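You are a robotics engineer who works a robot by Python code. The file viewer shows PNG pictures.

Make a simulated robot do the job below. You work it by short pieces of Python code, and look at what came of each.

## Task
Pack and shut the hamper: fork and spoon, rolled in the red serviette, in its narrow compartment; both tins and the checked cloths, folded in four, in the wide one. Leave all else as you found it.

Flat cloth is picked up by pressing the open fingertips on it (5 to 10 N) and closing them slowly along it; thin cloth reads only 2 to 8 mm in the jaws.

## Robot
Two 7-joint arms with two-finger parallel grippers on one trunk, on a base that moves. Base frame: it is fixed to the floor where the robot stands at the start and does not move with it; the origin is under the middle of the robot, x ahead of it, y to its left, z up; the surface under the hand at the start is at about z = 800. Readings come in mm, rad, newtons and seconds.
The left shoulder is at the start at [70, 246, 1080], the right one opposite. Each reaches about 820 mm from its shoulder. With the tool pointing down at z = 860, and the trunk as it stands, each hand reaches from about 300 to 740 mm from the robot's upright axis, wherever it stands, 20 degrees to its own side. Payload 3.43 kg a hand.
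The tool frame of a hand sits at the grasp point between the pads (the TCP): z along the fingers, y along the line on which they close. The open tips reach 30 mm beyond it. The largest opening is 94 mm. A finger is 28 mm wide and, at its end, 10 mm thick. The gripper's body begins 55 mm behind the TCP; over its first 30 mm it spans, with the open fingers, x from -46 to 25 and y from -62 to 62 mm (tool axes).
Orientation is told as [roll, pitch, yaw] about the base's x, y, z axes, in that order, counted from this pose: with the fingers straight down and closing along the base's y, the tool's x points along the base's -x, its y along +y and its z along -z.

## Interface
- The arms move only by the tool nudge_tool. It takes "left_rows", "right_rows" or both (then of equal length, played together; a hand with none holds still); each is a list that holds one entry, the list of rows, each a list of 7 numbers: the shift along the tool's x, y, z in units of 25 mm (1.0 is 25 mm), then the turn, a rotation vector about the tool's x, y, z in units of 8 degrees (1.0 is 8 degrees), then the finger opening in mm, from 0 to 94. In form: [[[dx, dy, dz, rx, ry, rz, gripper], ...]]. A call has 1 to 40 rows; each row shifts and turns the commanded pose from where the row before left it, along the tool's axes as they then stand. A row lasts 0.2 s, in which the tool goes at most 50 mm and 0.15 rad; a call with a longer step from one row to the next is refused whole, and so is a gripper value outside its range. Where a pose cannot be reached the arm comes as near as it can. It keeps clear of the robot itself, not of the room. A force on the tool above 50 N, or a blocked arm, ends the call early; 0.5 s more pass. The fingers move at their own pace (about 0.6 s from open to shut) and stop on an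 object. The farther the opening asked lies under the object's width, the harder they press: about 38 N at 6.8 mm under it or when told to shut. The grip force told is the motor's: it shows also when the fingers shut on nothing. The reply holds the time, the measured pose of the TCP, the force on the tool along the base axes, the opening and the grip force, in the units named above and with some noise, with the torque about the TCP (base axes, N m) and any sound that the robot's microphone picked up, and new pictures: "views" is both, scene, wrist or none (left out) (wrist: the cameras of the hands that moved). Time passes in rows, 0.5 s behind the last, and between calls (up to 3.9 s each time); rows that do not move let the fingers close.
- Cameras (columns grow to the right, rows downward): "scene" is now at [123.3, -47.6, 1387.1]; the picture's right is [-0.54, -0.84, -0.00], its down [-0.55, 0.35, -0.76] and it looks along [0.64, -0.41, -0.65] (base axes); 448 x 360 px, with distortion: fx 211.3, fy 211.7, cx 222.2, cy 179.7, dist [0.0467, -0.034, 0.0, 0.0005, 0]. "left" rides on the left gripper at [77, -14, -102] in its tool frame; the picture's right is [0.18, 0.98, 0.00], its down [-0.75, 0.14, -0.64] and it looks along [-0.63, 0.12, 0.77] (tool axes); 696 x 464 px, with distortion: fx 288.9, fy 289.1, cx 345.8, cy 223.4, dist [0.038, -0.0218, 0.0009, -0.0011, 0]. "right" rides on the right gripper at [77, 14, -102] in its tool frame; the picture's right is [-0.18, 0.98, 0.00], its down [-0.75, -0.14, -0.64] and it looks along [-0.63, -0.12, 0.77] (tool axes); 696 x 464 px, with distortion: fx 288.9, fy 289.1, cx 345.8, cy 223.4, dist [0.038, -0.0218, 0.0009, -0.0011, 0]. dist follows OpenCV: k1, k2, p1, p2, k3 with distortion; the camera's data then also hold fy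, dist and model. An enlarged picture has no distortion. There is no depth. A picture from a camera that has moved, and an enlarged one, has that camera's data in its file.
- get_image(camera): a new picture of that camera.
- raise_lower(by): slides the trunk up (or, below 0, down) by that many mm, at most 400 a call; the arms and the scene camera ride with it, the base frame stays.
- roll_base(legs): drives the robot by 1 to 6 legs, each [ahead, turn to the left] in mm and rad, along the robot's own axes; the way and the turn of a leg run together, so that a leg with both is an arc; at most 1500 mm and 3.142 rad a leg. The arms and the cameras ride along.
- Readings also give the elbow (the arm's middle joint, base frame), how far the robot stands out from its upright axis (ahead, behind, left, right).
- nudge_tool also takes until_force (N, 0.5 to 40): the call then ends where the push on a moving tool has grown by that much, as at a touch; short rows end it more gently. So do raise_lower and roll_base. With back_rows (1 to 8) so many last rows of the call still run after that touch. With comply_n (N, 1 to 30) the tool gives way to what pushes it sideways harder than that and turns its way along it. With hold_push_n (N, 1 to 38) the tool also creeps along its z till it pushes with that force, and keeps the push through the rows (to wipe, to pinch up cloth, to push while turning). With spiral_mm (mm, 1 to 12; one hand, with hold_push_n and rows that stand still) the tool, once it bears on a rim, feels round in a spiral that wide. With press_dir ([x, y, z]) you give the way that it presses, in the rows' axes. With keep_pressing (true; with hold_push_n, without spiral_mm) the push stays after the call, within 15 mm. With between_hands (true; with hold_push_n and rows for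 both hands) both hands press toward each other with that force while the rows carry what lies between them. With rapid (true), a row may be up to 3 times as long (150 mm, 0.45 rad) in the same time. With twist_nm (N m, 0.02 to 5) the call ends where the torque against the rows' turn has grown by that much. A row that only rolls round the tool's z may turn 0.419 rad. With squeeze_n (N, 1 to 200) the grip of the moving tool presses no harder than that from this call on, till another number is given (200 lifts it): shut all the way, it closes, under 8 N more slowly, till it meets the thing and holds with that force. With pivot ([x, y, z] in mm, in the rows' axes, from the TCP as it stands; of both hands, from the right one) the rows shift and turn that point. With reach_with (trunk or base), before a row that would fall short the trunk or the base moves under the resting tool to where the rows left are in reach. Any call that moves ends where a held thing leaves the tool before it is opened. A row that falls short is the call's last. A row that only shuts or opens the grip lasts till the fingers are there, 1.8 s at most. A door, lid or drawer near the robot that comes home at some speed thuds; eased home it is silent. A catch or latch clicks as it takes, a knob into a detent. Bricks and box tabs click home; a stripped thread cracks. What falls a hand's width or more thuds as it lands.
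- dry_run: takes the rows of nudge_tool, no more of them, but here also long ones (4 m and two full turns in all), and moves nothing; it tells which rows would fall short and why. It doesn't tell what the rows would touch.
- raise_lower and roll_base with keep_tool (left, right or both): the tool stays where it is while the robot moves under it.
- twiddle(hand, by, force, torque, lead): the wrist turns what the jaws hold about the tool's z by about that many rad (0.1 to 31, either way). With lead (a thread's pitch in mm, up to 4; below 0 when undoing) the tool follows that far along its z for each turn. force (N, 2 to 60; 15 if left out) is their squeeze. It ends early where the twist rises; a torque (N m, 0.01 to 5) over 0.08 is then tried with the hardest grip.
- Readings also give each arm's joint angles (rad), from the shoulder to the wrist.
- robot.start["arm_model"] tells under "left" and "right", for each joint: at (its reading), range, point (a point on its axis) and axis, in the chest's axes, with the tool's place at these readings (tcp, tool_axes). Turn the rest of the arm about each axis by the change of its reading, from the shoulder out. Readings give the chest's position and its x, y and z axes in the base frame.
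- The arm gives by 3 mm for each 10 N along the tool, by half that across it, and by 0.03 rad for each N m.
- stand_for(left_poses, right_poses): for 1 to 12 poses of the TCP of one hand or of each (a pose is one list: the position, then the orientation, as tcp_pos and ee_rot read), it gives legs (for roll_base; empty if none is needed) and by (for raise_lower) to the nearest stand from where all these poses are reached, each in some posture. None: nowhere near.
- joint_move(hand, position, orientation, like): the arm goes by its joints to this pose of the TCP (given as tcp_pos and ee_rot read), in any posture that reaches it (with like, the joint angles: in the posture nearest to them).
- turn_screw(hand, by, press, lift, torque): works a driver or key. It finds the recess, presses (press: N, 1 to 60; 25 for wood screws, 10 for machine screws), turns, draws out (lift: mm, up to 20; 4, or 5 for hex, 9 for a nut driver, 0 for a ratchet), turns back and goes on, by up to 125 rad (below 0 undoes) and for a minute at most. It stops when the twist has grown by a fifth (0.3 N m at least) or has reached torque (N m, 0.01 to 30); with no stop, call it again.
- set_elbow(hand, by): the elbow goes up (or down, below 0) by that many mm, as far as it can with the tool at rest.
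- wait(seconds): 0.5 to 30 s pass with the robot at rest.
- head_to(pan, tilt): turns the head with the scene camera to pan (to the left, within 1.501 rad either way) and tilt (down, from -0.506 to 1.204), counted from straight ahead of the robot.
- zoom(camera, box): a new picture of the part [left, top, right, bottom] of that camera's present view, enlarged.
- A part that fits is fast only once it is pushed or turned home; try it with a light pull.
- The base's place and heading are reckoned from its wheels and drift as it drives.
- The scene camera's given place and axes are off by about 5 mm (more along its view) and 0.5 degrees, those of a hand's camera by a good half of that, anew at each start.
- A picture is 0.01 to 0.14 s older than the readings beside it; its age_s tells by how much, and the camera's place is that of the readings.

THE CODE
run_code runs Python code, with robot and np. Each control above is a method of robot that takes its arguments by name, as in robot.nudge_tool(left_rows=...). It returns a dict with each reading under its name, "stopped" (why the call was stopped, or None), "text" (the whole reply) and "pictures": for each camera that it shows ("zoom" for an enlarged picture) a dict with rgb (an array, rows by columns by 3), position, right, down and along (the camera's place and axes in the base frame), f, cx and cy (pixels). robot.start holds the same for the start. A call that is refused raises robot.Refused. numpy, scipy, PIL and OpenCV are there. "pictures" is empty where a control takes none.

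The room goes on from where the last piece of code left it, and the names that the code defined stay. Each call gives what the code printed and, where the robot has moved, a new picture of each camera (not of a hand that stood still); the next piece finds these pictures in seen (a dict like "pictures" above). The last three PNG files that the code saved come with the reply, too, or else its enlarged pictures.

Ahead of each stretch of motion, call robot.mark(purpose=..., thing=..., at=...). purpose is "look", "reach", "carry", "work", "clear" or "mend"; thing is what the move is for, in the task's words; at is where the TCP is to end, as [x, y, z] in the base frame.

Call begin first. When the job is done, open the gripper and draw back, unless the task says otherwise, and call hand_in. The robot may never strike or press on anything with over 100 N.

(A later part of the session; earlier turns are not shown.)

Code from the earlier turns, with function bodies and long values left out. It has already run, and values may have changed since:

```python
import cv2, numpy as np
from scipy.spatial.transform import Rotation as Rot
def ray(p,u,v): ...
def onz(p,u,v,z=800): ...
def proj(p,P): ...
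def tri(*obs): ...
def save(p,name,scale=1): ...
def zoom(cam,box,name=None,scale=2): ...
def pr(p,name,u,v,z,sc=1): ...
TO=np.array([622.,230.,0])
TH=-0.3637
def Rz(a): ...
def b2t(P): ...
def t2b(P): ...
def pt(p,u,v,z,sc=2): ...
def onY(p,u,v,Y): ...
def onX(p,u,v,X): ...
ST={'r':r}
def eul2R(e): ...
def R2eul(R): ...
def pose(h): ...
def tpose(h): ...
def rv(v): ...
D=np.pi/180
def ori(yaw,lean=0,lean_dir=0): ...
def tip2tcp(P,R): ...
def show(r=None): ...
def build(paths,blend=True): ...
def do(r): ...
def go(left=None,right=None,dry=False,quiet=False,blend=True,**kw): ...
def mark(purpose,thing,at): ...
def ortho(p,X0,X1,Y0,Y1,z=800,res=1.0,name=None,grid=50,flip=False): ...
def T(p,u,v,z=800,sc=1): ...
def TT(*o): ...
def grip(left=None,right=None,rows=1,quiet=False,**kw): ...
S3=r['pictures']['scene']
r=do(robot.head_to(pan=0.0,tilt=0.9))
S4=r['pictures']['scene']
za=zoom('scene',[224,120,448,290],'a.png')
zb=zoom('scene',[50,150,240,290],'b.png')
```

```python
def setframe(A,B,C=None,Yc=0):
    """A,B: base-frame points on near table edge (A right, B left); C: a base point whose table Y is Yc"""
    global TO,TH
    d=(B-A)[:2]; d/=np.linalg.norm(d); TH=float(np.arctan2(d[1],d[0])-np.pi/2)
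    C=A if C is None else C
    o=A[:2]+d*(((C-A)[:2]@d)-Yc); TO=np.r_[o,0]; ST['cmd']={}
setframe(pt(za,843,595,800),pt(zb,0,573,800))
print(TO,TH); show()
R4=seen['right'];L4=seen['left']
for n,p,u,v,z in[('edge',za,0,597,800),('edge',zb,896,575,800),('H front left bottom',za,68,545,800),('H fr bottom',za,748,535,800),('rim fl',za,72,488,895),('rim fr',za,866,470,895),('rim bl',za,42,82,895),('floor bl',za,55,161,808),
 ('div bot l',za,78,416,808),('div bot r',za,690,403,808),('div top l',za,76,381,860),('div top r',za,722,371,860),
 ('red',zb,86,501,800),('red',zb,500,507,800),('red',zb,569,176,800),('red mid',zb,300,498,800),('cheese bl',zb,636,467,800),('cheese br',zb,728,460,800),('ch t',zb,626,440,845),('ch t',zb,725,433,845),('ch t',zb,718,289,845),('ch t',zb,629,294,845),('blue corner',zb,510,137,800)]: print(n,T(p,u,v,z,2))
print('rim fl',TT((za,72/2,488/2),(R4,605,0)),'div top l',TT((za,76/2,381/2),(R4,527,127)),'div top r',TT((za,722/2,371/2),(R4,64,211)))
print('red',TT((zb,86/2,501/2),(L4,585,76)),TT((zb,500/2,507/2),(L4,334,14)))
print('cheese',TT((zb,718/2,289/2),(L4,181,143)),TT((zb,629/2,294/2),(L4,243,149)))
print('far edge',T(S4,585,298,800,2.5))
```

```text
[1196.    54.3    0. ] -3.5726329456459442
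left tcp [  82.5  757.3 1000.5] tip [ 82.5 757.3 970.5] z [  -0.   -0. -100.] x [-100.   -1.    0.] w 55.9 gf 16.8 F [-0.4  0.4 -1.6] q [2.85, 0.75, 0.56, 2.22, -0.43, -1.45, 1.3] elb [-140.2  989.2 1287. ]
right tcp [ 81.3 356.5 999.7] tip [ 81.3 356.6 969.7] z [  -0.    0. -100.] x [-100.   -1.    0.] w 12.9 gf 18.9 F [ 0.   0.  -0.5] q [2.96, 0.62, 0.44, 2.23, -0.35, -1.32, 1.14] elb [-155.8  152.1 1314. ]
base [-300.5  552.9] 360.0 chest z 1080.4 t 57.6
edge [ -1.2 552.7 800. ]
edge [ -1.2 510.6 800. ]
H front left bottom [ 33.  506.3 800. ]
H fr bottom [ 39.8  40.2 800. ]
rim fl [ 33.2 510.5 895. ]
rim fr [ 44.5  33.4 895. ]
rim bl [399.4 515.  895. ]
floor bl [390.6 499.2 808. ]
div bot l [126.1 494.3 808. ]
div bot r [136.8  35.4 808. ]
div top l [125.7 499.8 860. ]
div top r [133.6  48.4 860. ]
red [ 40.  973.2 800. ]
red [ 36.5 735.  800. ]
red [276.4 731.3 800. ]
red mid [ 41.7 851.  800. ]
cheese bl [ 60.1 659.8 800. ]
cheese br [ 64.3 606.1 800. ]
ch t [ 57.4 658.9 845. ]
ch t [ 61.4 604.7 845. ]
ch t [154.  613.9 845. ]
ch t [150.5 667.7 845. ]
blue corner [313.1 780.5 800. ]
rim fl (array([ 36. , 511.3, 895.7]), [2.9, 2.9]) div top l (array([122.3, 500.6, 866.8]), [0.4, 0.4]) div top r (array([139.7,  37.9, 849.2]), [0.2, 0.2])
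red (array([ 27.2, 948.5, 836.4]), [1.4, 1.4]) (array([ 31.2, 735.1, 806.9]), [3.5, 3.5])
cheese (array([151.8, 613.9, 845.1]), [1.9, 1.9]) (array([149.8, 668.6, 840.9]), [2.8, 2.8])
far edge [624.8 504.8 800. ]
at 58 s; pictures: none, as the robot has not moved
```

```python
AM=robot.start['arm_model']
def fk(h,q):
    m=AM[h]; R=np.eye(3); t=np.zeros(3); pts=[];axs=[]
    for i in range(7):
        a=np.array(m['axis'][i]); a=a/np.linalg.norm(a); p=np.array(m['point'][i])
        pts.append(R@p+t); axs.append(R@a)
        Ri=rv(a*(q[i]-m['at'][i])); t=R@(p-Ri@p)+t; R=R@Ri
    return R@np.array(m['tcp'])+t, R@np.array(m['tool_axes']).T, np.array(pts), np.array(axs)
def stand_now():
    r=ST['r']; x,y,a=r['robot x, y, heading']; b=b2t([x,y,0]); return (b[0],b[1],((a-TH)/D+180)%360-180,r['chest position'][2])
def ik(h,p,R,q0,stand=None,it=60):
    X,Y,hd,cz=stand or stand_now(); Rc=Rz(hd*D); p=Rc.T@(np.array(p,float)-[X,Y,cz]); R=Rc.T@R
    q=np.array(q0,float); lim=np.array(AM[h]['range'])
    for k in range(it):
        pc,Rt,pts,axs=fk(h,q)
        e=np.r_[(p-pc)/300,Rot.from_matrix(R@Rt.T).as_rotvec()]
        if np.linalg.norm(e)<1e-3: break
        J=np.r_[np.cross(axs,pc-pts).T/300,axs.T]
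        dq=J.T@np.linalg.solve(J@J.T+1e-3*np.eye(6),e)
        fr=~(((q<=lim[:,0]+0.031)&(dq<0))|((q>=lim[:,1]-0.031)&(dq>0)))
        if not fr.all(): J=J*fr; dq=J.T@np.linalg.solve(J@J.T+1e-3*np.eye(6),e)
        dq*=min(1,0.3/np.abs(dq).max()); q=np.clip(q+dq,lim[:,0]+0.03,lim[:,1]-0.03)
    return q,np.linalg.norm(e),pts@Rc.T+[X,Y,cz]
def spinR(a):  # level tool along +X, camera up at a=0; a deg about tool z
    return np.array([[0,0,1.],[0,-1,0],[1,0,0]]).T@Rz(a*D)
print(spinR(0),np.linalg.det(spinR(0)))
def track(h,wps,q,stand,n=12):
    from scipy.spatial.transform import Slerp
    out=[]
    for (p0,Ra),(p1,Rb) in zip(wps[:-1],wps[1:]):
        sl=Slerp([0,1],Rot.from_matrix([Ra,Rb])); em=0
        for s in np.linspace(0,1,n)[1:]:
            q,e,pts=ik(h,np.array(p0)*(1-s)+np.array(p1)*s,sl(s).as_matrix(),q,stand); em=max(em,e)
        out.append((q.copy(),em,pts[3]))
    return out
for h,stands in(('right',[(-480,645,0,1080),(-500,600,15,1080),(-560,600,20,1080),(-480,800,0,1080),(-480,1000,0,1080)]),('left',[(-300,553,0,1200),(-480,553,0,1080),(-560,553,0,1080)])):
  for st in stands:
    q=ST['r'][h+'_joint angles']; s=1 if h=='left' else -1
    p0=np.array([st[0],st[1],0])+Rz(st[2]*D)@[380,200*s,st[3]-80]
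    w=[(p0,ori(st[2])),([-40,790,830],spinR(0)),([6,790,815],spinR(0))]
    o=track(h,w,q,st); q,e,el=o[-1]
    print(h,st,np.round(q*100).astype(int),round(max(x[1] for x in o),3),el)
```

```text
[[ 0.  0.  1.]
 [ 0. -1.  0.]
 [ 1.  0.  0.]] 1.0
right (-480, 645, 0, 1080) [ 141  -37   87  136 -227 -217  -14] 0.34 [-154.8  525.3 1019.7]
right (-500, 600, 15, 1080) [ 150  -27   80  137 -200 -227    3] 0.001 [-132.8  546.2 1040.3]
right (-560, 600, 20, 1080) [ 167  -32   54  133 -187 -198    5] 0.001 [-191.9  585.4 1081.3]
right (-480, 800, 0, 1080) [ 180  -29   53  187 -197 -225   41] 0.001 [-138.   650.7 1117.2]
right (-480, 1000, 0, 1080) [ 191  -37   -4  215 -202 -221  102] 0.001 [-145.2  857.9 1141.7]
left (-300, 553, 0, 1200) [229 254 -40 200 131 -99 -52] 0.097 [-395.1  954.9 1017.6]
left (-480, 553, 0, 1080) [ 276  254  -31  216 -134   65  141] 0.001 [-474.1  956.7  843.7]
left (-560, 553, 0, 1080) [ 294  254  -32  202 -117   55  138] 0.303 [-511.9  956.7  836.1]
at 58 s; pictures: none, as the robot has not moved
```

```python
rng=np.random.default_rng(0)
def sols(h,p,R,st,n=60):
    lim=np.array(AM[h]['range']); out=[]
    for k in range(n):
        q,e,pts=ik(h,p,R,rng.uniform(lim[:,0],lim[:,1]),st,it=80)
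        if e<2e-3: out.append((q,pts[3]))
    return sorted(out,key=lambda s:(s[0][5]>0,s[0][0]))
for h,st in(('right',(-480,645,0,1080)),('right',(-480,800,0,1080)),('left',(-480,553,0,1080)),('left',(-300,553,0,1200))):
    print(h,st)
    for q,el in sols(h,[6,790,815],spinR(0),st,40)[::2]: print('  ',np.round(q*100).astype(int),el)
```

```text
right (-480, 645, 0, 1080)
code23:23: RuntimeWarning: divide by zero encountered in scalar divide
  dq*=min(1,0.3/np.abs(dq).max()); q=np.clip(q+dq,lim[:,0]+0.03,lim[:,1]-0.03)
   [   0  -37  227  136  168 -104 -139] [-390.4  525.2  818.5]
   [  42  -15  186  136  240 -153 -117] [-287.4  470.6  826. ]
   [  69  -11  158  136  283 -181  -93] [-227.8  460.3  861.6]
   [ 108  -18  120  136 -282 -210  -51] [-168.5  477.9  938.1]
   [ 141  -37   87  136 -227 -217  -14] [-154.8  525.3 1019.7]
   [   0  -37  227  136 -202  104  119] [-390.3  525.2  818.5]
   [  35  -18  193  136 -170  145  108] [-305.2  476.9  819.9]
   [121 -24 107 136 -96 216 128] [-157.6  493.2  969.9]
   [131 -30  97 136 -82 218 137] [-154.   507.2  993.7]
right (-480, 800, 0, 1080)
   [ -21   -4  246  187  180  -77 -162] [-449.   585.   793.3]
   [  26   33  201  187  238 -138 -128] [-325.8  485.6  810. ]
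   [  43   39  184  187  255 -155 -115] [-286.2  470.5  830.3]
   [  53   41  174  187  265 -164 -106] [-265.3  465.4  843.6]
   [  68   42  159  187  281 -178  -93] [-235.2  462.1  866.3]
   [  71   42  157  187  283 -180  -91] [-231.   461.9  869.9]
   [ 122   30  108  187 -283 -219  -36] [-148.3  493.3  968.2]
   [ 185  -37   49  187 -191 -219   45] [-148.1  671.9 1127.4]
   [ -13    6  237  187 -169   90  110] [-425.8  558.5  789.4]
   [  97   39  131  187 -134  201  116] [-184.2  469.9  916.9]
   [175 -22  57 187 -54 229 184] [-130.8  631.7 1106.3]
   [184 -36  49 187 -33 220 203] [-146.7  669.2 1126.1]
left (-480, 553, 0, 1080)
   [ -13   95  249  216  231 -101 -108] [-410.3 1024.7  895.7]
   [  20  111  212  216  245 -123  -89] [-364.6 1047.   933.9]
   [ 131  107   91  216  283 -168  -44] [-261.4 1042.8 1022.1]
   [ 190   10    7  216 -237 -231   73] [-127.6  827.5 1144. ]
   [ 294  226  -56  216  226  -94 -114] [-425.2 1013.4  883.4]
   [ -15   93  252  216 -138   99  152] [-414.9 1021.5  891.9]
   [ 110  113  115  216 -134  158  166] [-284.8 1050.2 1001.9]
   [190   0   3 216 -84 231 226] [-126.7  799.6 1145.9]
   [ 276  253  -31  216 -134   65  141] [-474.   957.   843.8]
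left (-300, 553, 0, 1200)
   [  28  107  139  200  233 -190  -31] [-190.1 1039.2 1040. ]
   [  43  105  122  200  243 -200  -25] [-169.6 1036.6 1042.5]
   [ 103   69   48  200 -283 -282   54] [ -44.7  974.  1059. ]
   [229 254 -40 200 131 -99 -52] [-395.1  954.9 1017.6]
   [ 245  232  -62  200  162 -122  -55] [-345.7  998.9 1022.4]
   [ 294  209 -121  200  204 -162  -45] [-254.1 1036.2 1032.5]
   [  96   79   59  200 -211  258  131] [ -68.8  994.  1055.7]
   [ 229  254  -40  200 -235   99  210] [-395.1  954.9 1017.6]
at 58 s; pictures: none, as the robot has not moved
```

```python
mark('carry','raisin tin',[190,448,859])
r=go(left=[([150,560,990],ori(1),None,200),([188,455,950],ori(1),None,160),([190,448,900],ori(1),None,110)],
     right=[([50,270,1000],ori(0),None,200),([30,240,1000],None,None,160),(None,None,None,110)],views='both')
```

```text
left tcp [189.2 447.3 900. ] tip [189.3 447.2 870. ] z [   0.   -0. -100.] x [-100.   -2.   -0.] w 55.9 gf 18.2 F [ 0.1  0.6 -0.9] q [2.13, -0.25, 0.89, 1.21, -0.31, -1.34, 1.45] elb [  15.4  710.8 1209. ]
right tcp [  30.1  240.2 1000. ] tip [ 30.2 240.1 970. ] z [   0.   -0. -100.] x [-100.    0.   -0.] w 12.9 gf 18.8 F [-0.1 -0.4 -0.6] q [2.98, 1.6, 0.57, 2.39, -0.39, -2.38, 1.75] elb [-201.3   21.2 1084. ]
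base [-300.5  552.9] 360.0 chest z 1080.2 t 60.8
>> left joints allow a turn about the tool's z of: [5.061, -0.698]
>> right joints allow a turn about the tool's z of: [1.222, -4.712]
at 61 s; pictures: scene, right, left
```

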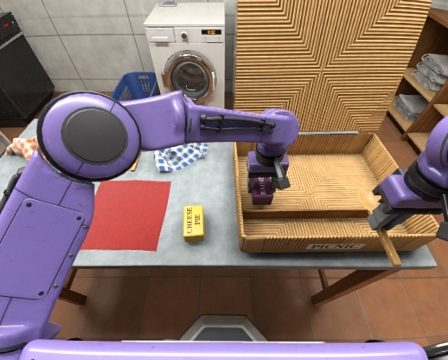

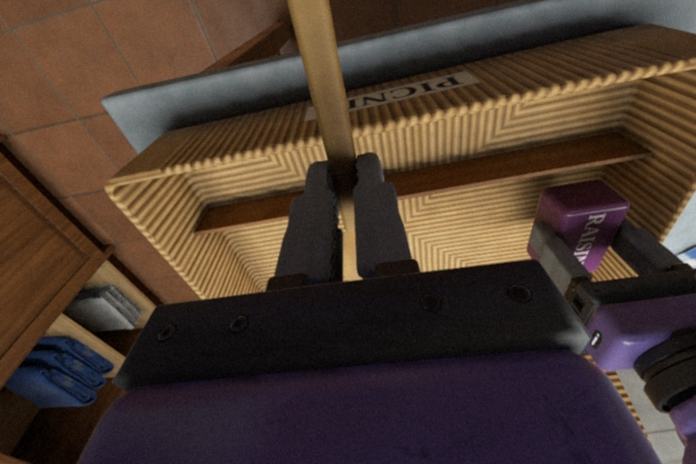

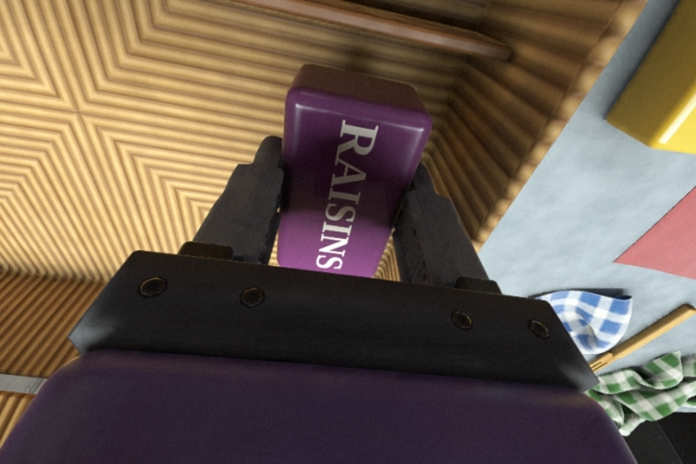

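```python
L5=seen['left']
print('div',T(L5,512,52,860),T(L5,240,0,860),'rim',T(L5,640,0,895),T(L5,480,240,895))
go(left=[([190,449,868],None,None,90)],quiet=True)
r=go(left=[([190,449,852],None,None,18)],until_force=4,views='wrist')
```

```text
div [121.2 505.7 860. ] [126.7 393.4 860. ] rim [ 98.5 517.  895. ] [196.4 518.4 895. ]
STOPPED: stopped in row 6 (left hand): the force on the tool changed by as much as was asked; the commanded pose now lies on the row's line, as far along as the tool got
left tcp [190.4 448.2 857.3] tip [190.5 448.1 827.3] z [   0.   -0. -100.] x [-100.   -2.   -0.] w 55.9 gf 17.6 F [-1.1  0.5 -0.4] q [2.06, -0.28, 0.83, 1.2, -0.36, -1.25, 1.42] elb [  22.3  702.9 1190. ]
right tcp [ 30.2 240.2 999.8] tip [ 30.2 240.1 969.8] z [   0.   -0. -100.] x [-100.    0.   -0.] w 12.9 gf 18.4 F [-0.4 -0.1  0.1] q [2.98, 1.6, 0.57, 2.39, -0.39, -2.38, 1.75] elb [-201.3   21.2 1084. ]
base [-300.5  552.9] 360.0 chest z 1080.1 t 63.7
>> left joints allow a turn about the tool's z of: [4.887, -0.524]
>> stopped in row 6 (left hand): the force on the tool changed by as much as was asked; the commanded pose now lies on the row's line, as far along as the tool got
at 64 s; pictures: scene, left
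```

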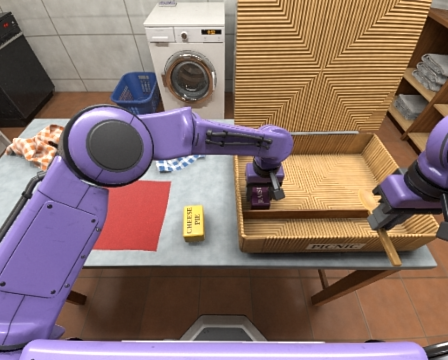

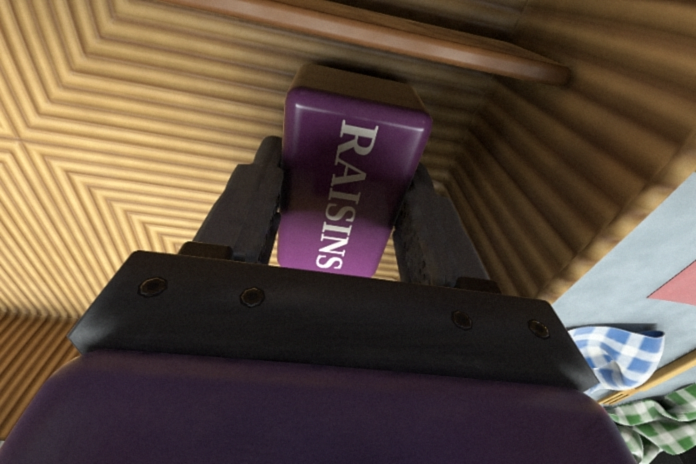

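```python
mark('clear','raisin tin',[290,930,950])
grip(left=68,quiet=True)
go(left=[([190,448,950],ori(1),68,170),([230,600,975],ori(1),55,230)],quiet=True)
mark('carry','spoon',[94.5,787,870])
r=go(left=[([280,830,965],ori(0),40,230),([290,930,950],ori(0),36,200),(None,None,None,200)],
     right=[([60,470,985],ori(0),None,230),([90,720,930],ori(0),None,230),([94.5,787,870],ori(0),None,130)],views='both')
```

```text
!! right off by [ 2.8 -5.   3.6] 0.006
left tcp [290.6 931.2 950.3] tip [290.6 931.2 920.3] z [   0.   -0. -100.] x [-100.   -0.   -0.] w 37.6 gf 0.0 F [0.  0.7 0.1] q [2.25, 0.73, 0.62, 1.28, -0.48, -1.59, 0.7] elb [ -35.2  983.6 1203. ]
right tcp [ 97.3 782.  873.6] tip [ 97.3 781.9 843.6] z [   0.   -0. -100.] x [-100.    1.   -0.] w 12.9 gf 18.2 F [-0.1 -0.5 -0.1] q [1.51, -0.41, 1.58, 1.04, -1.02, -1.92, 2.07] elb [  25.8  453.6 1065. ]
base [-300.5  552.9] 360.0 chest z 1079.3 t 70.9
>> right hand out of reach, approached as far as the arm can: row 16 (row 16: joint 2 at its end (1 is at the shoulder); short by 7.0 mm and 0.0 rad)
>> left joints allow a turn about the tool's z of: [4.014, -2.967]
>> right joints allow a turn about the tool's z of: [0.873, -0.175]
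at 71 s; pictures: scene, right, left
```

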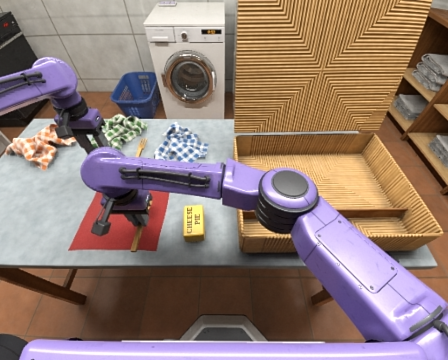

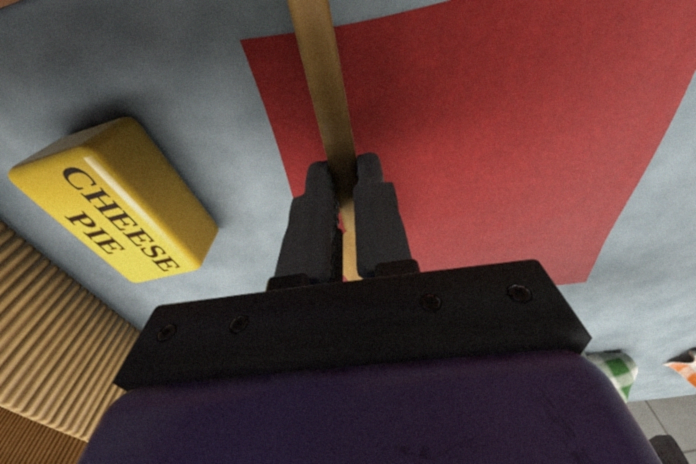

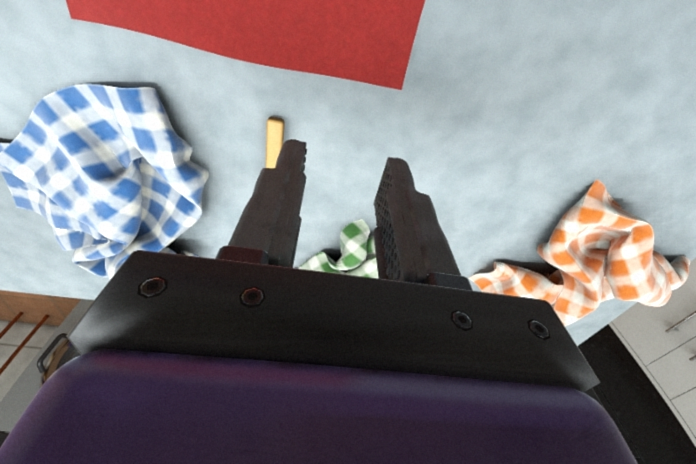

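```python
R6=seen['right'];L6=seen['left']
print('near corner',T(R6,241,40,801),'edge',T(R6,292,195,801),'N',T(R6,450,1,801),'far left',T(R6,585,282,801))
print('far corner',T(L6,71,19,801),T(L6,402,90,801),'fork end',T(L6,276,118,811))
print('cheese',T(R6,9,174,845),T(R6,97,142,845),T(R6,200,268,845),T(R6,135,283,845))
print(ST.get('cmd'))
for lean in(0,5,8):
    go(right=[(tip2tcp([94.5,787,830],ori(0,lean,90)),ori(0,lean,90),None),(tip2tcp([94.5,787,807],ori(0,lean,90)),None,None)],dry=True)
for lean in(0,5,10):
    Rr=ori(0,lean,90)
    go(right=[(tip2tcp([58,740,830],Rr),Rr,None),(tip2tcp([58,740,800],Rr),None,None),(tip2tcp([58,830,820],ori(0,10,90)),ori(0,10,90),None)],dry=True)
```

```text
near corner [ 34.  739.2 801. ] edge [130.3 735.3 801. ] N [ 37.8 843.4 801. ] far left [275.7 974.7 801. ]
far corner [270.2 730.1 801. ] [271.8 974.7 801. ] fork end [309.9 876.3 811. ]
cheese [ 63.2 613.3 845. ] [ 56.7 670.1 845. ] [147.8 672.4 845. ] [153.6 620.5 845. ]
{'left': (array([290., 930., 950.]), array([[-1.,  0.,  0.],
       [ 0.,  1.,  0.],
       [ 0.,  0., -1.]]))}
dry 2 rows: ['right hand would fall short: row 1, 2 (row 1: joint 2 at its end (1 is at the shoulder); short by 12.0 mm and 0.0 rad; no clear posture reaches the last pose from here; it does with the base 100.0 mm ahead and 0.0 to the left; it does with the tool turned by [-0.244, -0.087, 0.0] rad about the base axes; with reach_with the robot looks for a place from which the rows are in reach)']
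dry 2 rows: ['every row is in reach']
dry 4 rows: ['every row is in reach']
dry 7 rows: ["right hand would fall short: row 7 (row 7: the arm would meet the robot's body; short by 9.0 mm and 0.017 rad; no clear posture reaches the last pose from here; it does with the tool turned by [-0.244, -0.087, 0.035] rad about the base axes; with reach_with the robot looks for a place from which the rows are in reach)"]
dry 8 rows: ['right hand would fall short: row 8 (row 8: joint 2 at its end (1 is at the shoulder); short by 7.0 mm and 0.0 rad; no clear posture reaches the last pose from here; it does with the tool turned by [-0.244, -0.087, 0.035] rad about the base axes; with reach_with the robot looks for a place from which the rows are in reach)']
dry 8 rows: ['right hand would fall short: row 8 (row 8: joint 2 at its end (1 is at the shoulder); short by 6.0 mm and 0.0 rad; no clear posture reaches the last pose from here; it does with the tool turned by [-0.244, -0.087, 0.035] rad about the base axes; with reach_with the robot looks for a place from which the rows are in reach)']
at 71 s; pictures: scene
```

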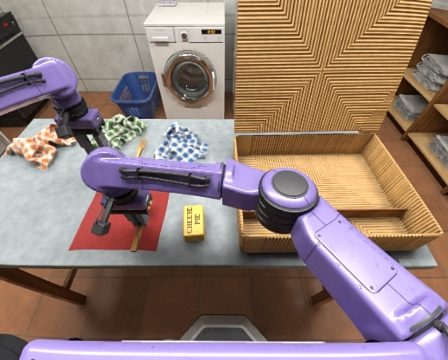

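```python
Rr=ori(0,6,90)
mark('carry','spoon',tip2tcp([92.5,790,807.5],Rr))
go(right=[(tip2tcp([92.5,790,820],Rr),Rr,None,80),(tip2tcp([92.5,790,807.5],Rr),Rr,None,35)])
mark('clear','spoon',[95,770,900])
grip(right=28,quiet=True)
mark('reach','cheese tin',[105,643,905])
r=go(right=[(tip2tcp([93,787,845],Rr),Rr,28,120),([100,730,915],ori(3),70,160),([105,643,905],ori(5.5),80,150)],views='both')
```

```text
left tcp [290.6 931.2 950.3] tip [290.6 931.2 920.3] z [   0.   -0. -100.] x [-100.   -0.   -0.] w 37.6 gf 0.0 F [0.6 0.7 0.3] q [2.24, 0.73, 0.62, 1.28, -0.49, -1.58, 0.7] elb [ -35.2  983.6 1204. ]
right tcp [ 92.8 787.  837. ] tip [ 92.8 790.2 807.2] z [  0.  11. -99.] x [-100.   -0.   -0.] w 12.9 gf 17.5 F [-0.5  0.3  0.4] q [1.41, -0.34, 1.57, 1.13, -1.19, -1.74, 2.01] elb [  31.5  436.4 1038. ]
base [-300.5  552.9] 360.0 chest z 1080.9 t 72.2
>> right joints allow a turn about the tool's z of: [1.047, -3.84]
left tcp [290.6 931.4 950.4] tip [290.6 931.4 920.4] z [   0.   -0. -100.] x [-100.   -0.   -0.] w 37.6 gf 0.0 F [-0.4  0.5  0.7] q [2.25, 0.73, 0.62, 1.27, -0.48, -1.59, 0.7] elb [ -35.2  983.6 1203. ]
right tcp [104.8 643.7 904.3] tip [104.8 643.8 874.3] z [  -0.    0. -100.] x [-100.   -9.   -0.] w 80.2 gf 0.0 F [-0.7  0.3 -0.1] q [1.56, 0.11, 1.62, 1.64, -0.92, -1.98, 2.09] elb [  63.2  310.1 1078. ]
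base [-300.5  552.9] 360.0 chest z 1078.6 t 75.1
>> right joints allow a turn about the tool's z of: [1.745, -5.585]
at 75 s; pictures: scene, right
```

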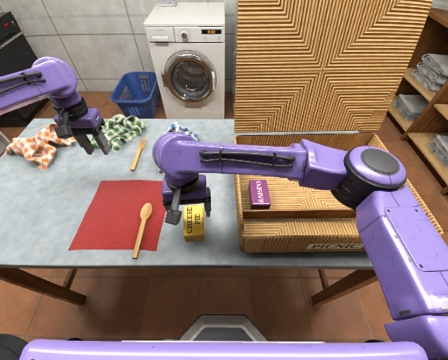

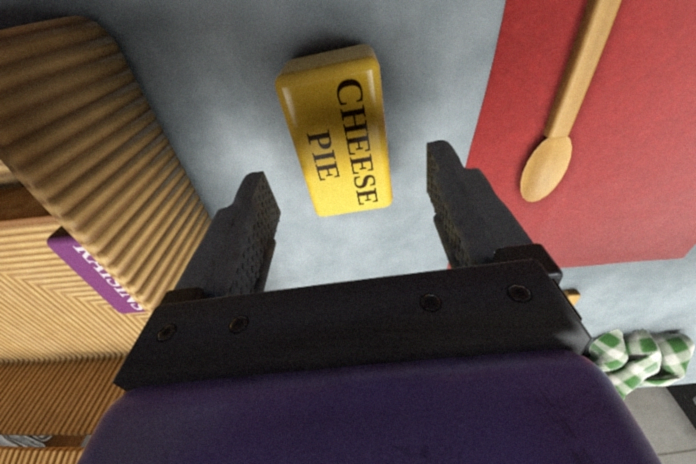

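```python
R7=seen['right']
c=np.array([T(R7,*uv,845) for uv in[(276,76),(377,57),(393,207),(317,218)]]); print(c,c.mean(0))
cc=c.mean(0); ax=(c[2]+c[3]-c[0]-c[1]); yw=np.degrees(np.arctan2(ax[1],ax[0])); print(yw)
mark('reach','cheese tin',[cc[0],cc[1],850])
go(right=[([cc[0],cc[1],885],ori(yw),74,90),([cc[0],cc[1],850],None,None,90)],quiet=True)
grip(right=0,squeeze_n=20)
mark('carry','cheese tin',[300,450,857])
p=[([cc[0]+5,cc[1]-3,930],None,None,150),([170,585,975],None,None,180),([285,465,975],ori(1),None,200),([300,450,930],ori(1),None,140),([300,450,867],None,None,100)]
d=go(right=p,dry=True)
if 'every row' in d['text']:
    go(right=p,quiet=True)
    r=go(right=[([300,450,851],None,None,18)],until_force=4,views='both')
```

```text
[[ 60.9 612.  845. ]
 [ 57.1 663.2 845. ]
 [149.5 672.2 845. ]
 [154.2 618.1 845. ]] [105.4 641.4 845. ]
4.6761619347005245
left tcp [290.7 931.2 950.3] tip [290.7 931.1 920.3] z [  -0.   -0. -100.] x [-100.   -0.    0.] w 37.6 gf 0.1 F [-0.1  0.6  0.7] q [2.24, 0.73, 0.62, 1.28, -0.49, -1.58, 0.7] elb [ -35.2  983.6 1205. ]
right tcp [105.6 641.8 850. ] tip [105.5 641.9 820. ] z [  -0.    0. -100.] x [-100.   -8.    0.] w 55.9 gf 18.5 F [ 1.1 -0.2  1.4] q [1.45, 0.11, 1.57, 1.64, -1.08, -1.9, 2.05] elb [  61.8  308.4 1047. ]
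base [-300.5  552.9] 360.0 chest z 1082.6 t 77.8
>> left_mean force: [-0.19, -0.76, 0.56]
>> right_mean force: [-0.37, 0.03, 0.82]
>> right joints allow a turn about the tool's z of: [1.571, -5.411]
dry 16 rows: ['every row is in reach']
STOPPED: stopped in row 6 (right hand): the force on the tool changed by as much as was asked; the commanded pose now lies on the row's line, as far along as the tool got
left tcp [290.8 931.1 950.2] tip [290.7 931.  920.2] z [  -0.   -0. -100.] x [-100.   -0.    0.] w 37.6 gf 0.1 F [-1.   0.8  0.8] q [2.24, 0.73, 0.62, 1.28, -0.49, -1.58, 0.7] elb [ -35.2  983.6 1204. ]
right tcp [300.5 450.3 857.1] tip [300.6 450.3 827.1] z [   0.    0. -100.] x [-100.   -2.   -0.] w 55.9 gf 18.2 F [-0.  -0.1 -1.4] q [1.38, 0.39, 1.77, 1.22, -1.12, -1.99, 1.44] elb [  48.   228.3 1035. ]
base [-300.5  552.9] 360.0 chest z 1081.0 t 83.2
>> right joints allow a turn about the tool's z of: [2.443, -4.538]
>> stopped in row 6 (right hand): the force on the tool changed by as much as was asked; the commanded pose now lies on the row's line, as far along as the tool got
at 83 s; pictures: scene, right
```

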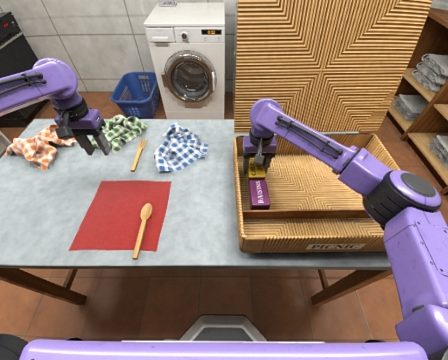

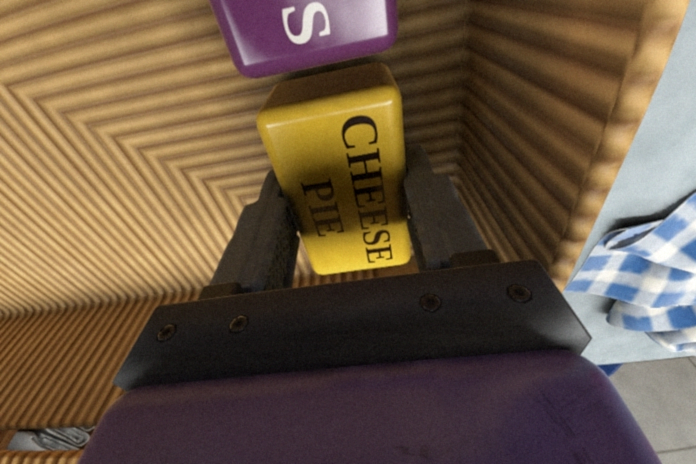

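```python
zs=zoom('scene',[60,160,190,270]); ortho(zs,-10,400,680,1000,z=801,res=0.5,name='a.png')
mark('clear','cheese tin',[290,460,950])
grip(right=68,quiet=True)
go(right=[([300,450,945],ori(1),68,170),([200,560,970],ori(0),50,230)],quiet=True)
mark('reach','red serviette',[75,751,860])
pr_=[([85,700,930],ori(0),30,220),([75,751,860],ori(0),24,130)]
pl_=[([260,800,915],ori(0),30,220),([243,749,860],ori(0),24,130)]
d=go(left=pl_,right=pr_,dry=True)
if 'every row' in d['text']: go(left=pl_,right=pr_,views='both')
```

```text
dry 9 rows: ['every row is in reach']
left tcp [243.9 749.7 860.3] tip [243.8 749.7 830.3] z [  -0.    0. -100.] x [-100.   -0.    0.] w 23.9 gf 0.1 F [-0.   0.5  0.6] q [2.17, 0.48, 0.64, 1.61, -0.64, -1.2, 1.04] elb [   4.8  920.5 1212. ]
right tcp [ 75.5 751.  860.2] tip [ 75.5 750.8 830.2] z [  -0.   -0. -100.] x [-100.    0.    0.] w 23.9 gf 0.1 F [-0.   0.1  0.2] q [1.51, -0.27, 1.53, 1.29, -1.02, -1.86, 2.15] elb [  42.4  417.2 1065. ]
base [-300.5  552.9] 360.0 chest z 1081.2 t 88.1
>> left joints allow a turn about the tool's z of: [4.363, -2.793]
>> right joints allow a turn about the tool's z of: [1.047, -3.84]
at 88 s; pictures: scene, right, left, a.png
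```

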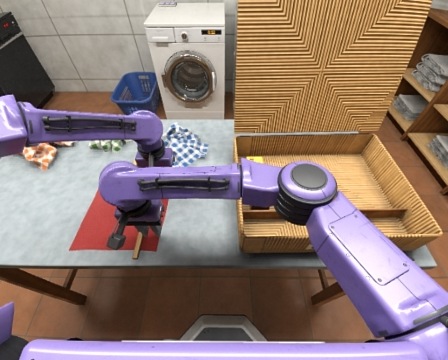

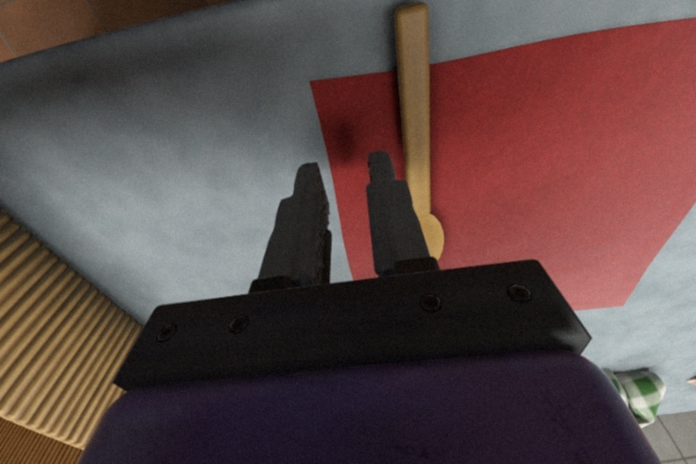

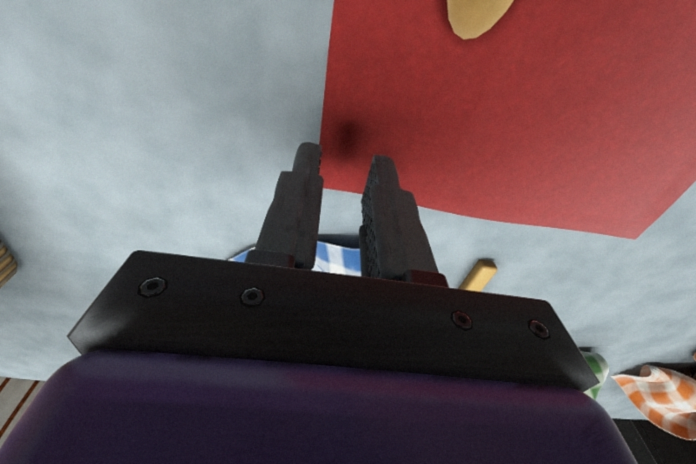

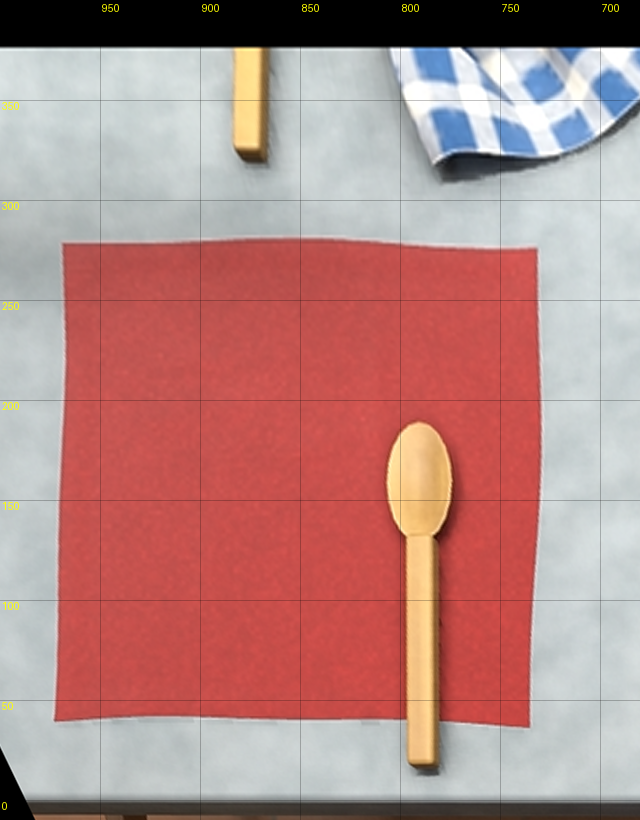

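```python
R8=seen['right'];L8=seen['left']
print(T(R8,310,81,801),T(R8,340,220,801),T(R8,400,70,801),'spoon',T(R8,411,6,812),'left',T(L8,334,2,801),T(L8,321,140,801))
def pinch(hands,f=7,step=4,sq=35,**kw):
    a={}; n=max(int(np.ceil(ST['g'][h]/step)) for h in hands)
    for h in hands:
        g0=ST['g'][h]; gs=[g0]*4+list(np.linspace(g0,0,n+1)[1:])+[0]
        a[h+'_rows']=[[[0,0,0,0,0,0,float(g)] for g in gs]]; ST['g'][h]=0.; ST['cmd'].pop(h,None)
    r=do(robot.nudge_tool(**a,hold_push_n=f,squeeze_n=sq,**kw)); show(); return r
mark('reach','red serviette',[75,754,830])
go(left=[([243,748,838],None,None,70),([243,748,831],None,None,25)],right=[([75,753.5,838],None,None,70),([75,753.5,831],None,None,25)],quiet=True)
pinch(['left','right'],views='both')
```

```text
[ 34.2 739.4 801. ] [127.1 736.3 801. ] [ 37.6 785.1 801. ] spoon [ 12.  789.8 812. ] left [175.  732.3 801. ] [239. 735. 801.]
left tcp [243.5 748.2 831.6] tip [243.6 748.  801.6] z [   1.   -0. -100.] x [-100.   -0.   -0.] w 1.9 gf 18.5 F [-0.3  0.5  6.7] q [2.12, 0.46, 0.62, 1.6, -0.69, -1.12, 1.02] elb [  13.2  916.7 1200. ]
right tcp [ 75.  753.1 831.3] tip [ 75.  753.2 801.3] z [   0.    0. -100.] x [-100.    0.   -0.] w 1.9 gf 15.0 F [1.1 0.4 7.7] q [1.46, -0.28, 1.49, 1.26, -1.09, -1.8, 2.12] elb [  40.   420.5 1049. ]
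base [-300.5  552.9] 360.0 chest z 1080.9 t 96.6
>> left_mean force: [-0.11, -0.69, 6.6]
>> right_mean force: [-1.02, 0.23, 6.92]
>> left joints allow a turn about the tool's z of: [4.363, -2.967]
>> right joints allow a turn about the tool's z of: [1.047, -4.887]
at 97 s; pictures: scene, right, left
```

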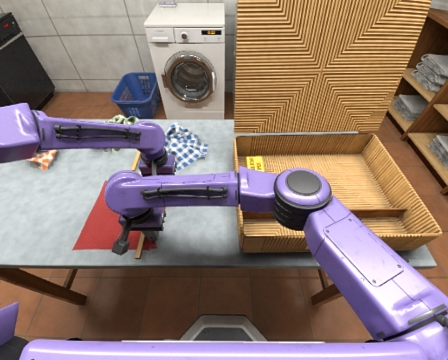

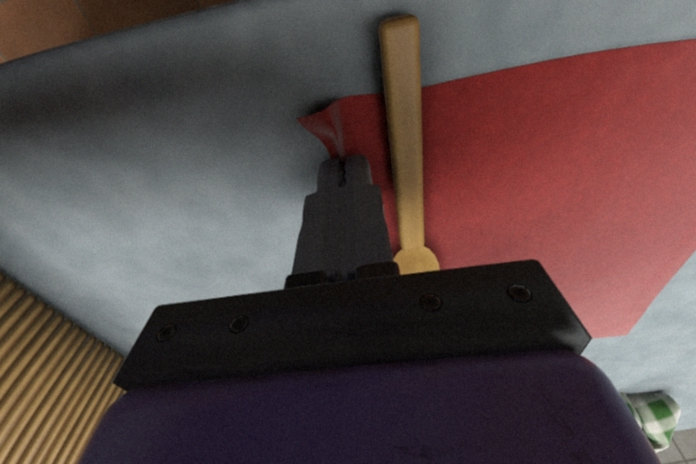

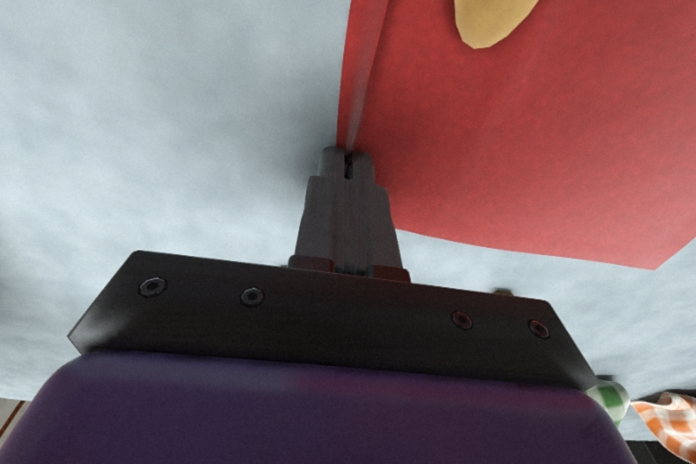

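```python
R9=seen['right'];L9=seen['left']
print('spoon',T(R9,400,16,812),T(R9,413,246,812),T(L9,478,48,808))
def fixcmd(h):
    p,R=tpose(h); F=np.array(ST['r'][h+'_wrist_force'])@Rz(TH); fz=F@R[:,2]
    ST['cmd'][h]=(p-0.3*fz*R[:,2] if abs(fz)>2.5 else p,R)
fixcmd('left');fixcmd('right')
def W(tip,R,g=None,v=150,*a): return (tip2tcp(tip,R),R,g,v)+tuple(a)
mark('work','red serviette',[75,795,848])
pl_=[W([243,752,815],ori(0),None,50),W([243,770,826],ori(0,8,-90),None,60),W([243,798,820],ori(0,20,-90),None,60)]
pr_=[W([75,757,815],ori(0,3,90),None,50),W([75,772,826],ori(0,6,90),None,60),W([75,798,820],ori(0,9,90),None,60)]
d=go(left=pl_,right=pr_,dry=True)
if 'every row' in d['text']: go(left=pl_,right=pr_,views='both')
```

```text
spoon [ 11.  783.7 812. ] [122.4 783.8 812. ] [176.1 785.7 808. ]
dry 9 rows: ['every row is in reach']
left tcp [243.4 808.8 847.3] tip [243.3 798.8 819. ] z [ -0. -33. -94.] x [-100.    1.    0.] w 1.9 gf 18.2 F [-0.3  1.2  0.5] q [2.08, 0.82, 0.7, 1.59, -0.53, -1.13, 0.65] elb [ -32.8 1002.3 1166. ]
right tcp [ 75.7 793.7 849.7] tip [ 75.5 798.3 820.1] z [ -1.  15. -99.] x [-100.   -0.    0.] w 1.9 gf 15.5 F [0.3 0.3 0.6] q [1.44, -0.33, 1.56, 1.21, -1.18, -1.68, 2.04] elb [  34.9  431.4 1047. ]
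base [-300.5  552.9] 360.0 chest z 1081.8 t 99.0
>> left joints allow a turn about the tool's z of: [4.014, -3.316]
>> right joints allow a turn about the tool's z of: [1.047, -4.712]
at 99 s; pictures: scene, right, left
```

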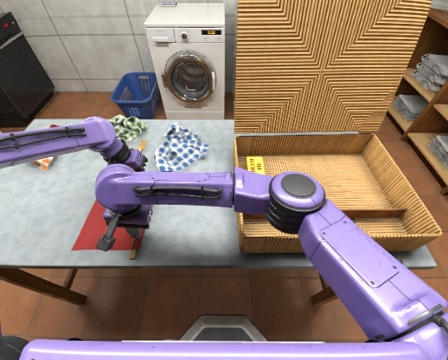

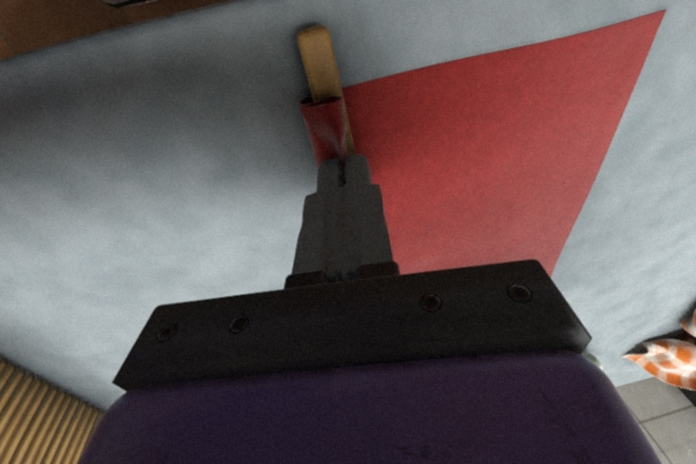

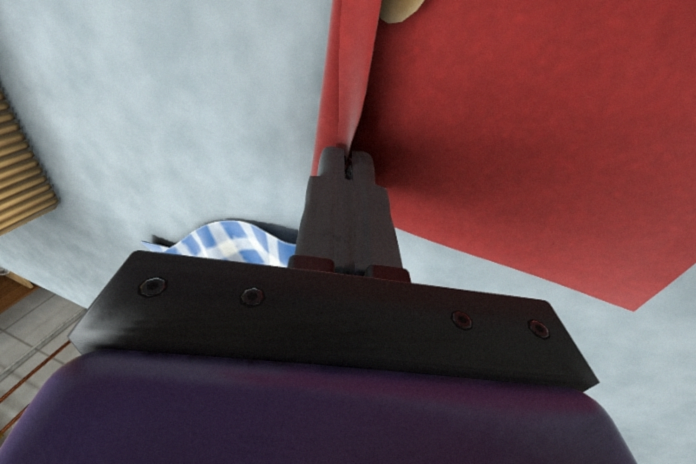

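```python
q1=zoom('right',[230,0,470,190],'a.png',1.3)
q2=zoom('left',[240,0,480,190],'b.png',1.3)
R9=seen['right'];L9=seen['left']
print('spoon',T(R9,313,27,812),'bowl',T(L9,397,22,808),'corner',T(R9,665,11,801),T(L9,636,310,801))
```

```text
spoon [ 10.4 798.  812. ] bowl [175.  804.3 808. ] corner [ 37.3 972.1 801. ] [273.4 969.1 801. ]
at 99 s; pictures: a.png, b.png
```

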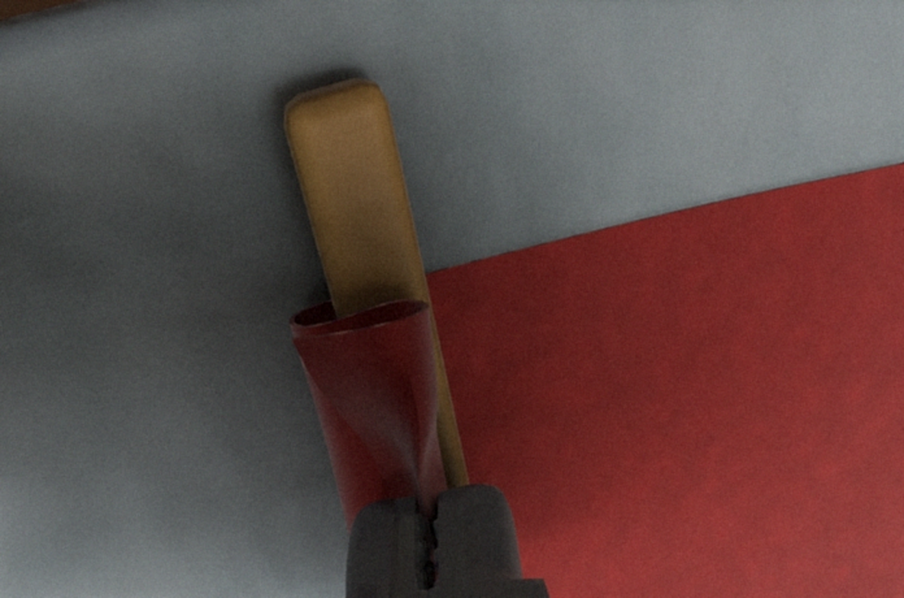

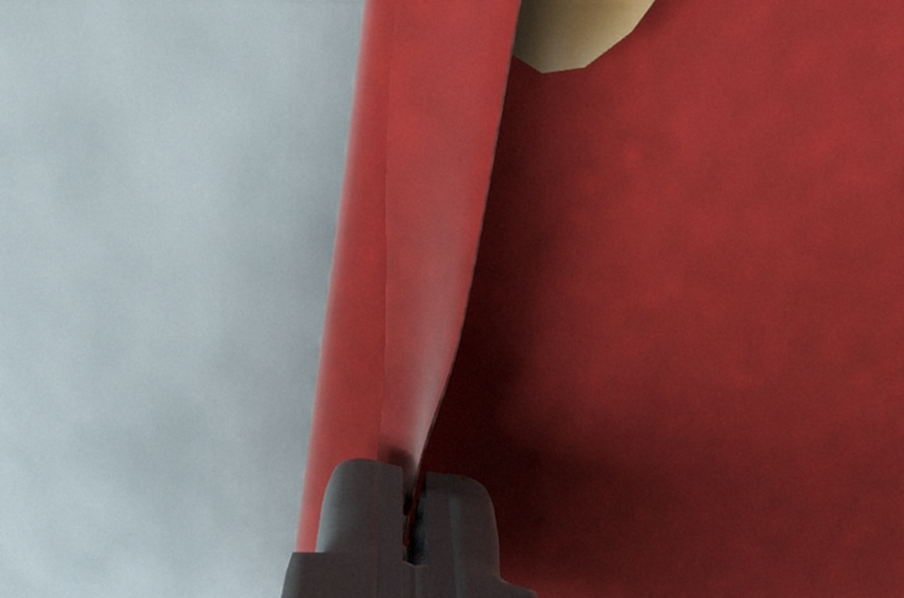

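```python
mark('work','red serviette',[75,808,846])
pl_=[W([243,815,811],ori(0,25,-90),None,40)]
pr_=[W([75,813,816.5],ori(0,12,90),None,40)]
d=go(left=pl_,right=pr_,dry=True)
if 'every row' in d['text']:
    go(left=pl_,right=pr_,quiet=True)
    mark('clear','red serviette',[60,700,930])
    grip(left=16,right=16,quiet=True)
    go(left=[W([245,822,850],ori(0,20,-90),26,100),([330,870,900],ori(0),34,170)],right=[W([75,808,855],ori(0,12,90),26,100),([40,660,930],ori(0,10,90),40,170)],views='both')
```

```text
dry 4 rows: ['every row is in reach']
left tcp [330.6 870.5 898.4] tip [330.6 870.6 868.4] z [  -0.    0. -100.] x [-100.    0.    0.] w 35.0 gf 0.0 F [-0.8  0.5  0.2] q [2.04, 0.54, 0.69, 1.11, -0.47, -1.49, 0.71] elb [  13.4  935.5 1176. ]
right tcp [ 41.7 660.4 930.1] tip [ 41.5 665.6 900.6] z [ -1.  17. -98.] x [-100.   -0.    0.] w 39.9 gf 0.0 F [ 0.1  0.9 -0.2] q [1.6, 0.16, 1.65, 1.88, -0.99, -1.77, 2.27] elb [  63.1  293.5 1092. ]
base [-300.5  552.9] 360.0 chest z 1079.7 t 103.3
>> left joints allow a turn about the tool's z of: [4.014, -2.793]
>> right joints allow a turn about the tool's z of: [1.92, -5.76]
at 103 s; pictures: scene, right, left
```

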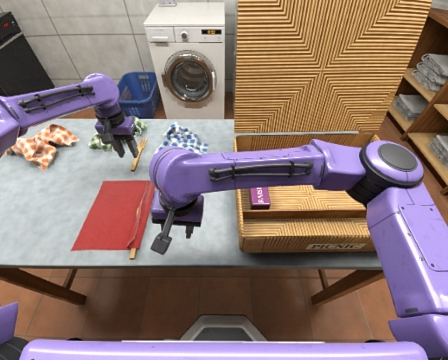

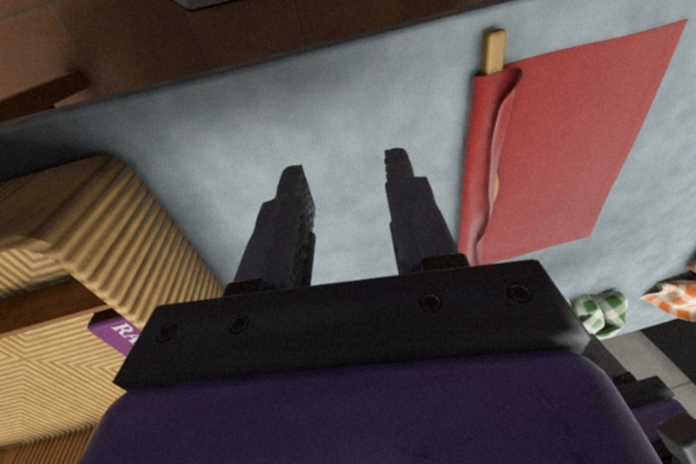

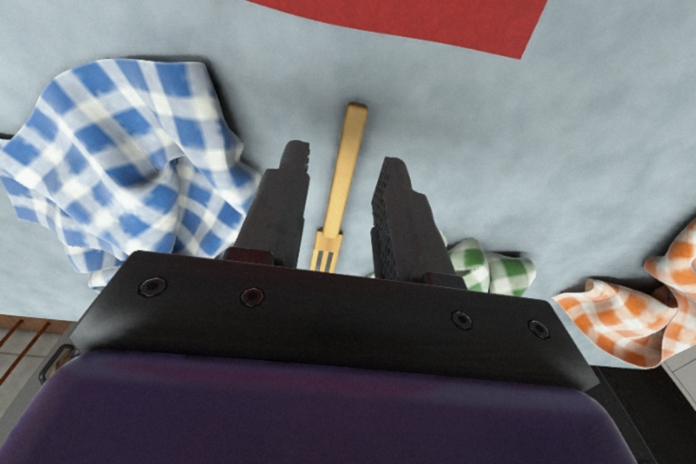

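```python
R10=seen['right'];L10=seen['left']
q1=zoom('right',[400,10,640,280],'a.png',1.6)
zs=zoom('scene',[65,170,175,265],'b.png'); ortho(zs,-10,320,720,1000,z=810,res=0.4,name='c.png')
fe=T(L10,357.5,105,811); fn=T(L10,331,235,811); print(fe,fn,np.degrees(np.arctan2(*(fn-fe)[1::-1])))
```

```text
[311.  875.5 811. ] [423.8 875.4 811. ] -0.05114572465149989
at 103 s; pictures: a.png, b.png, c.png
```

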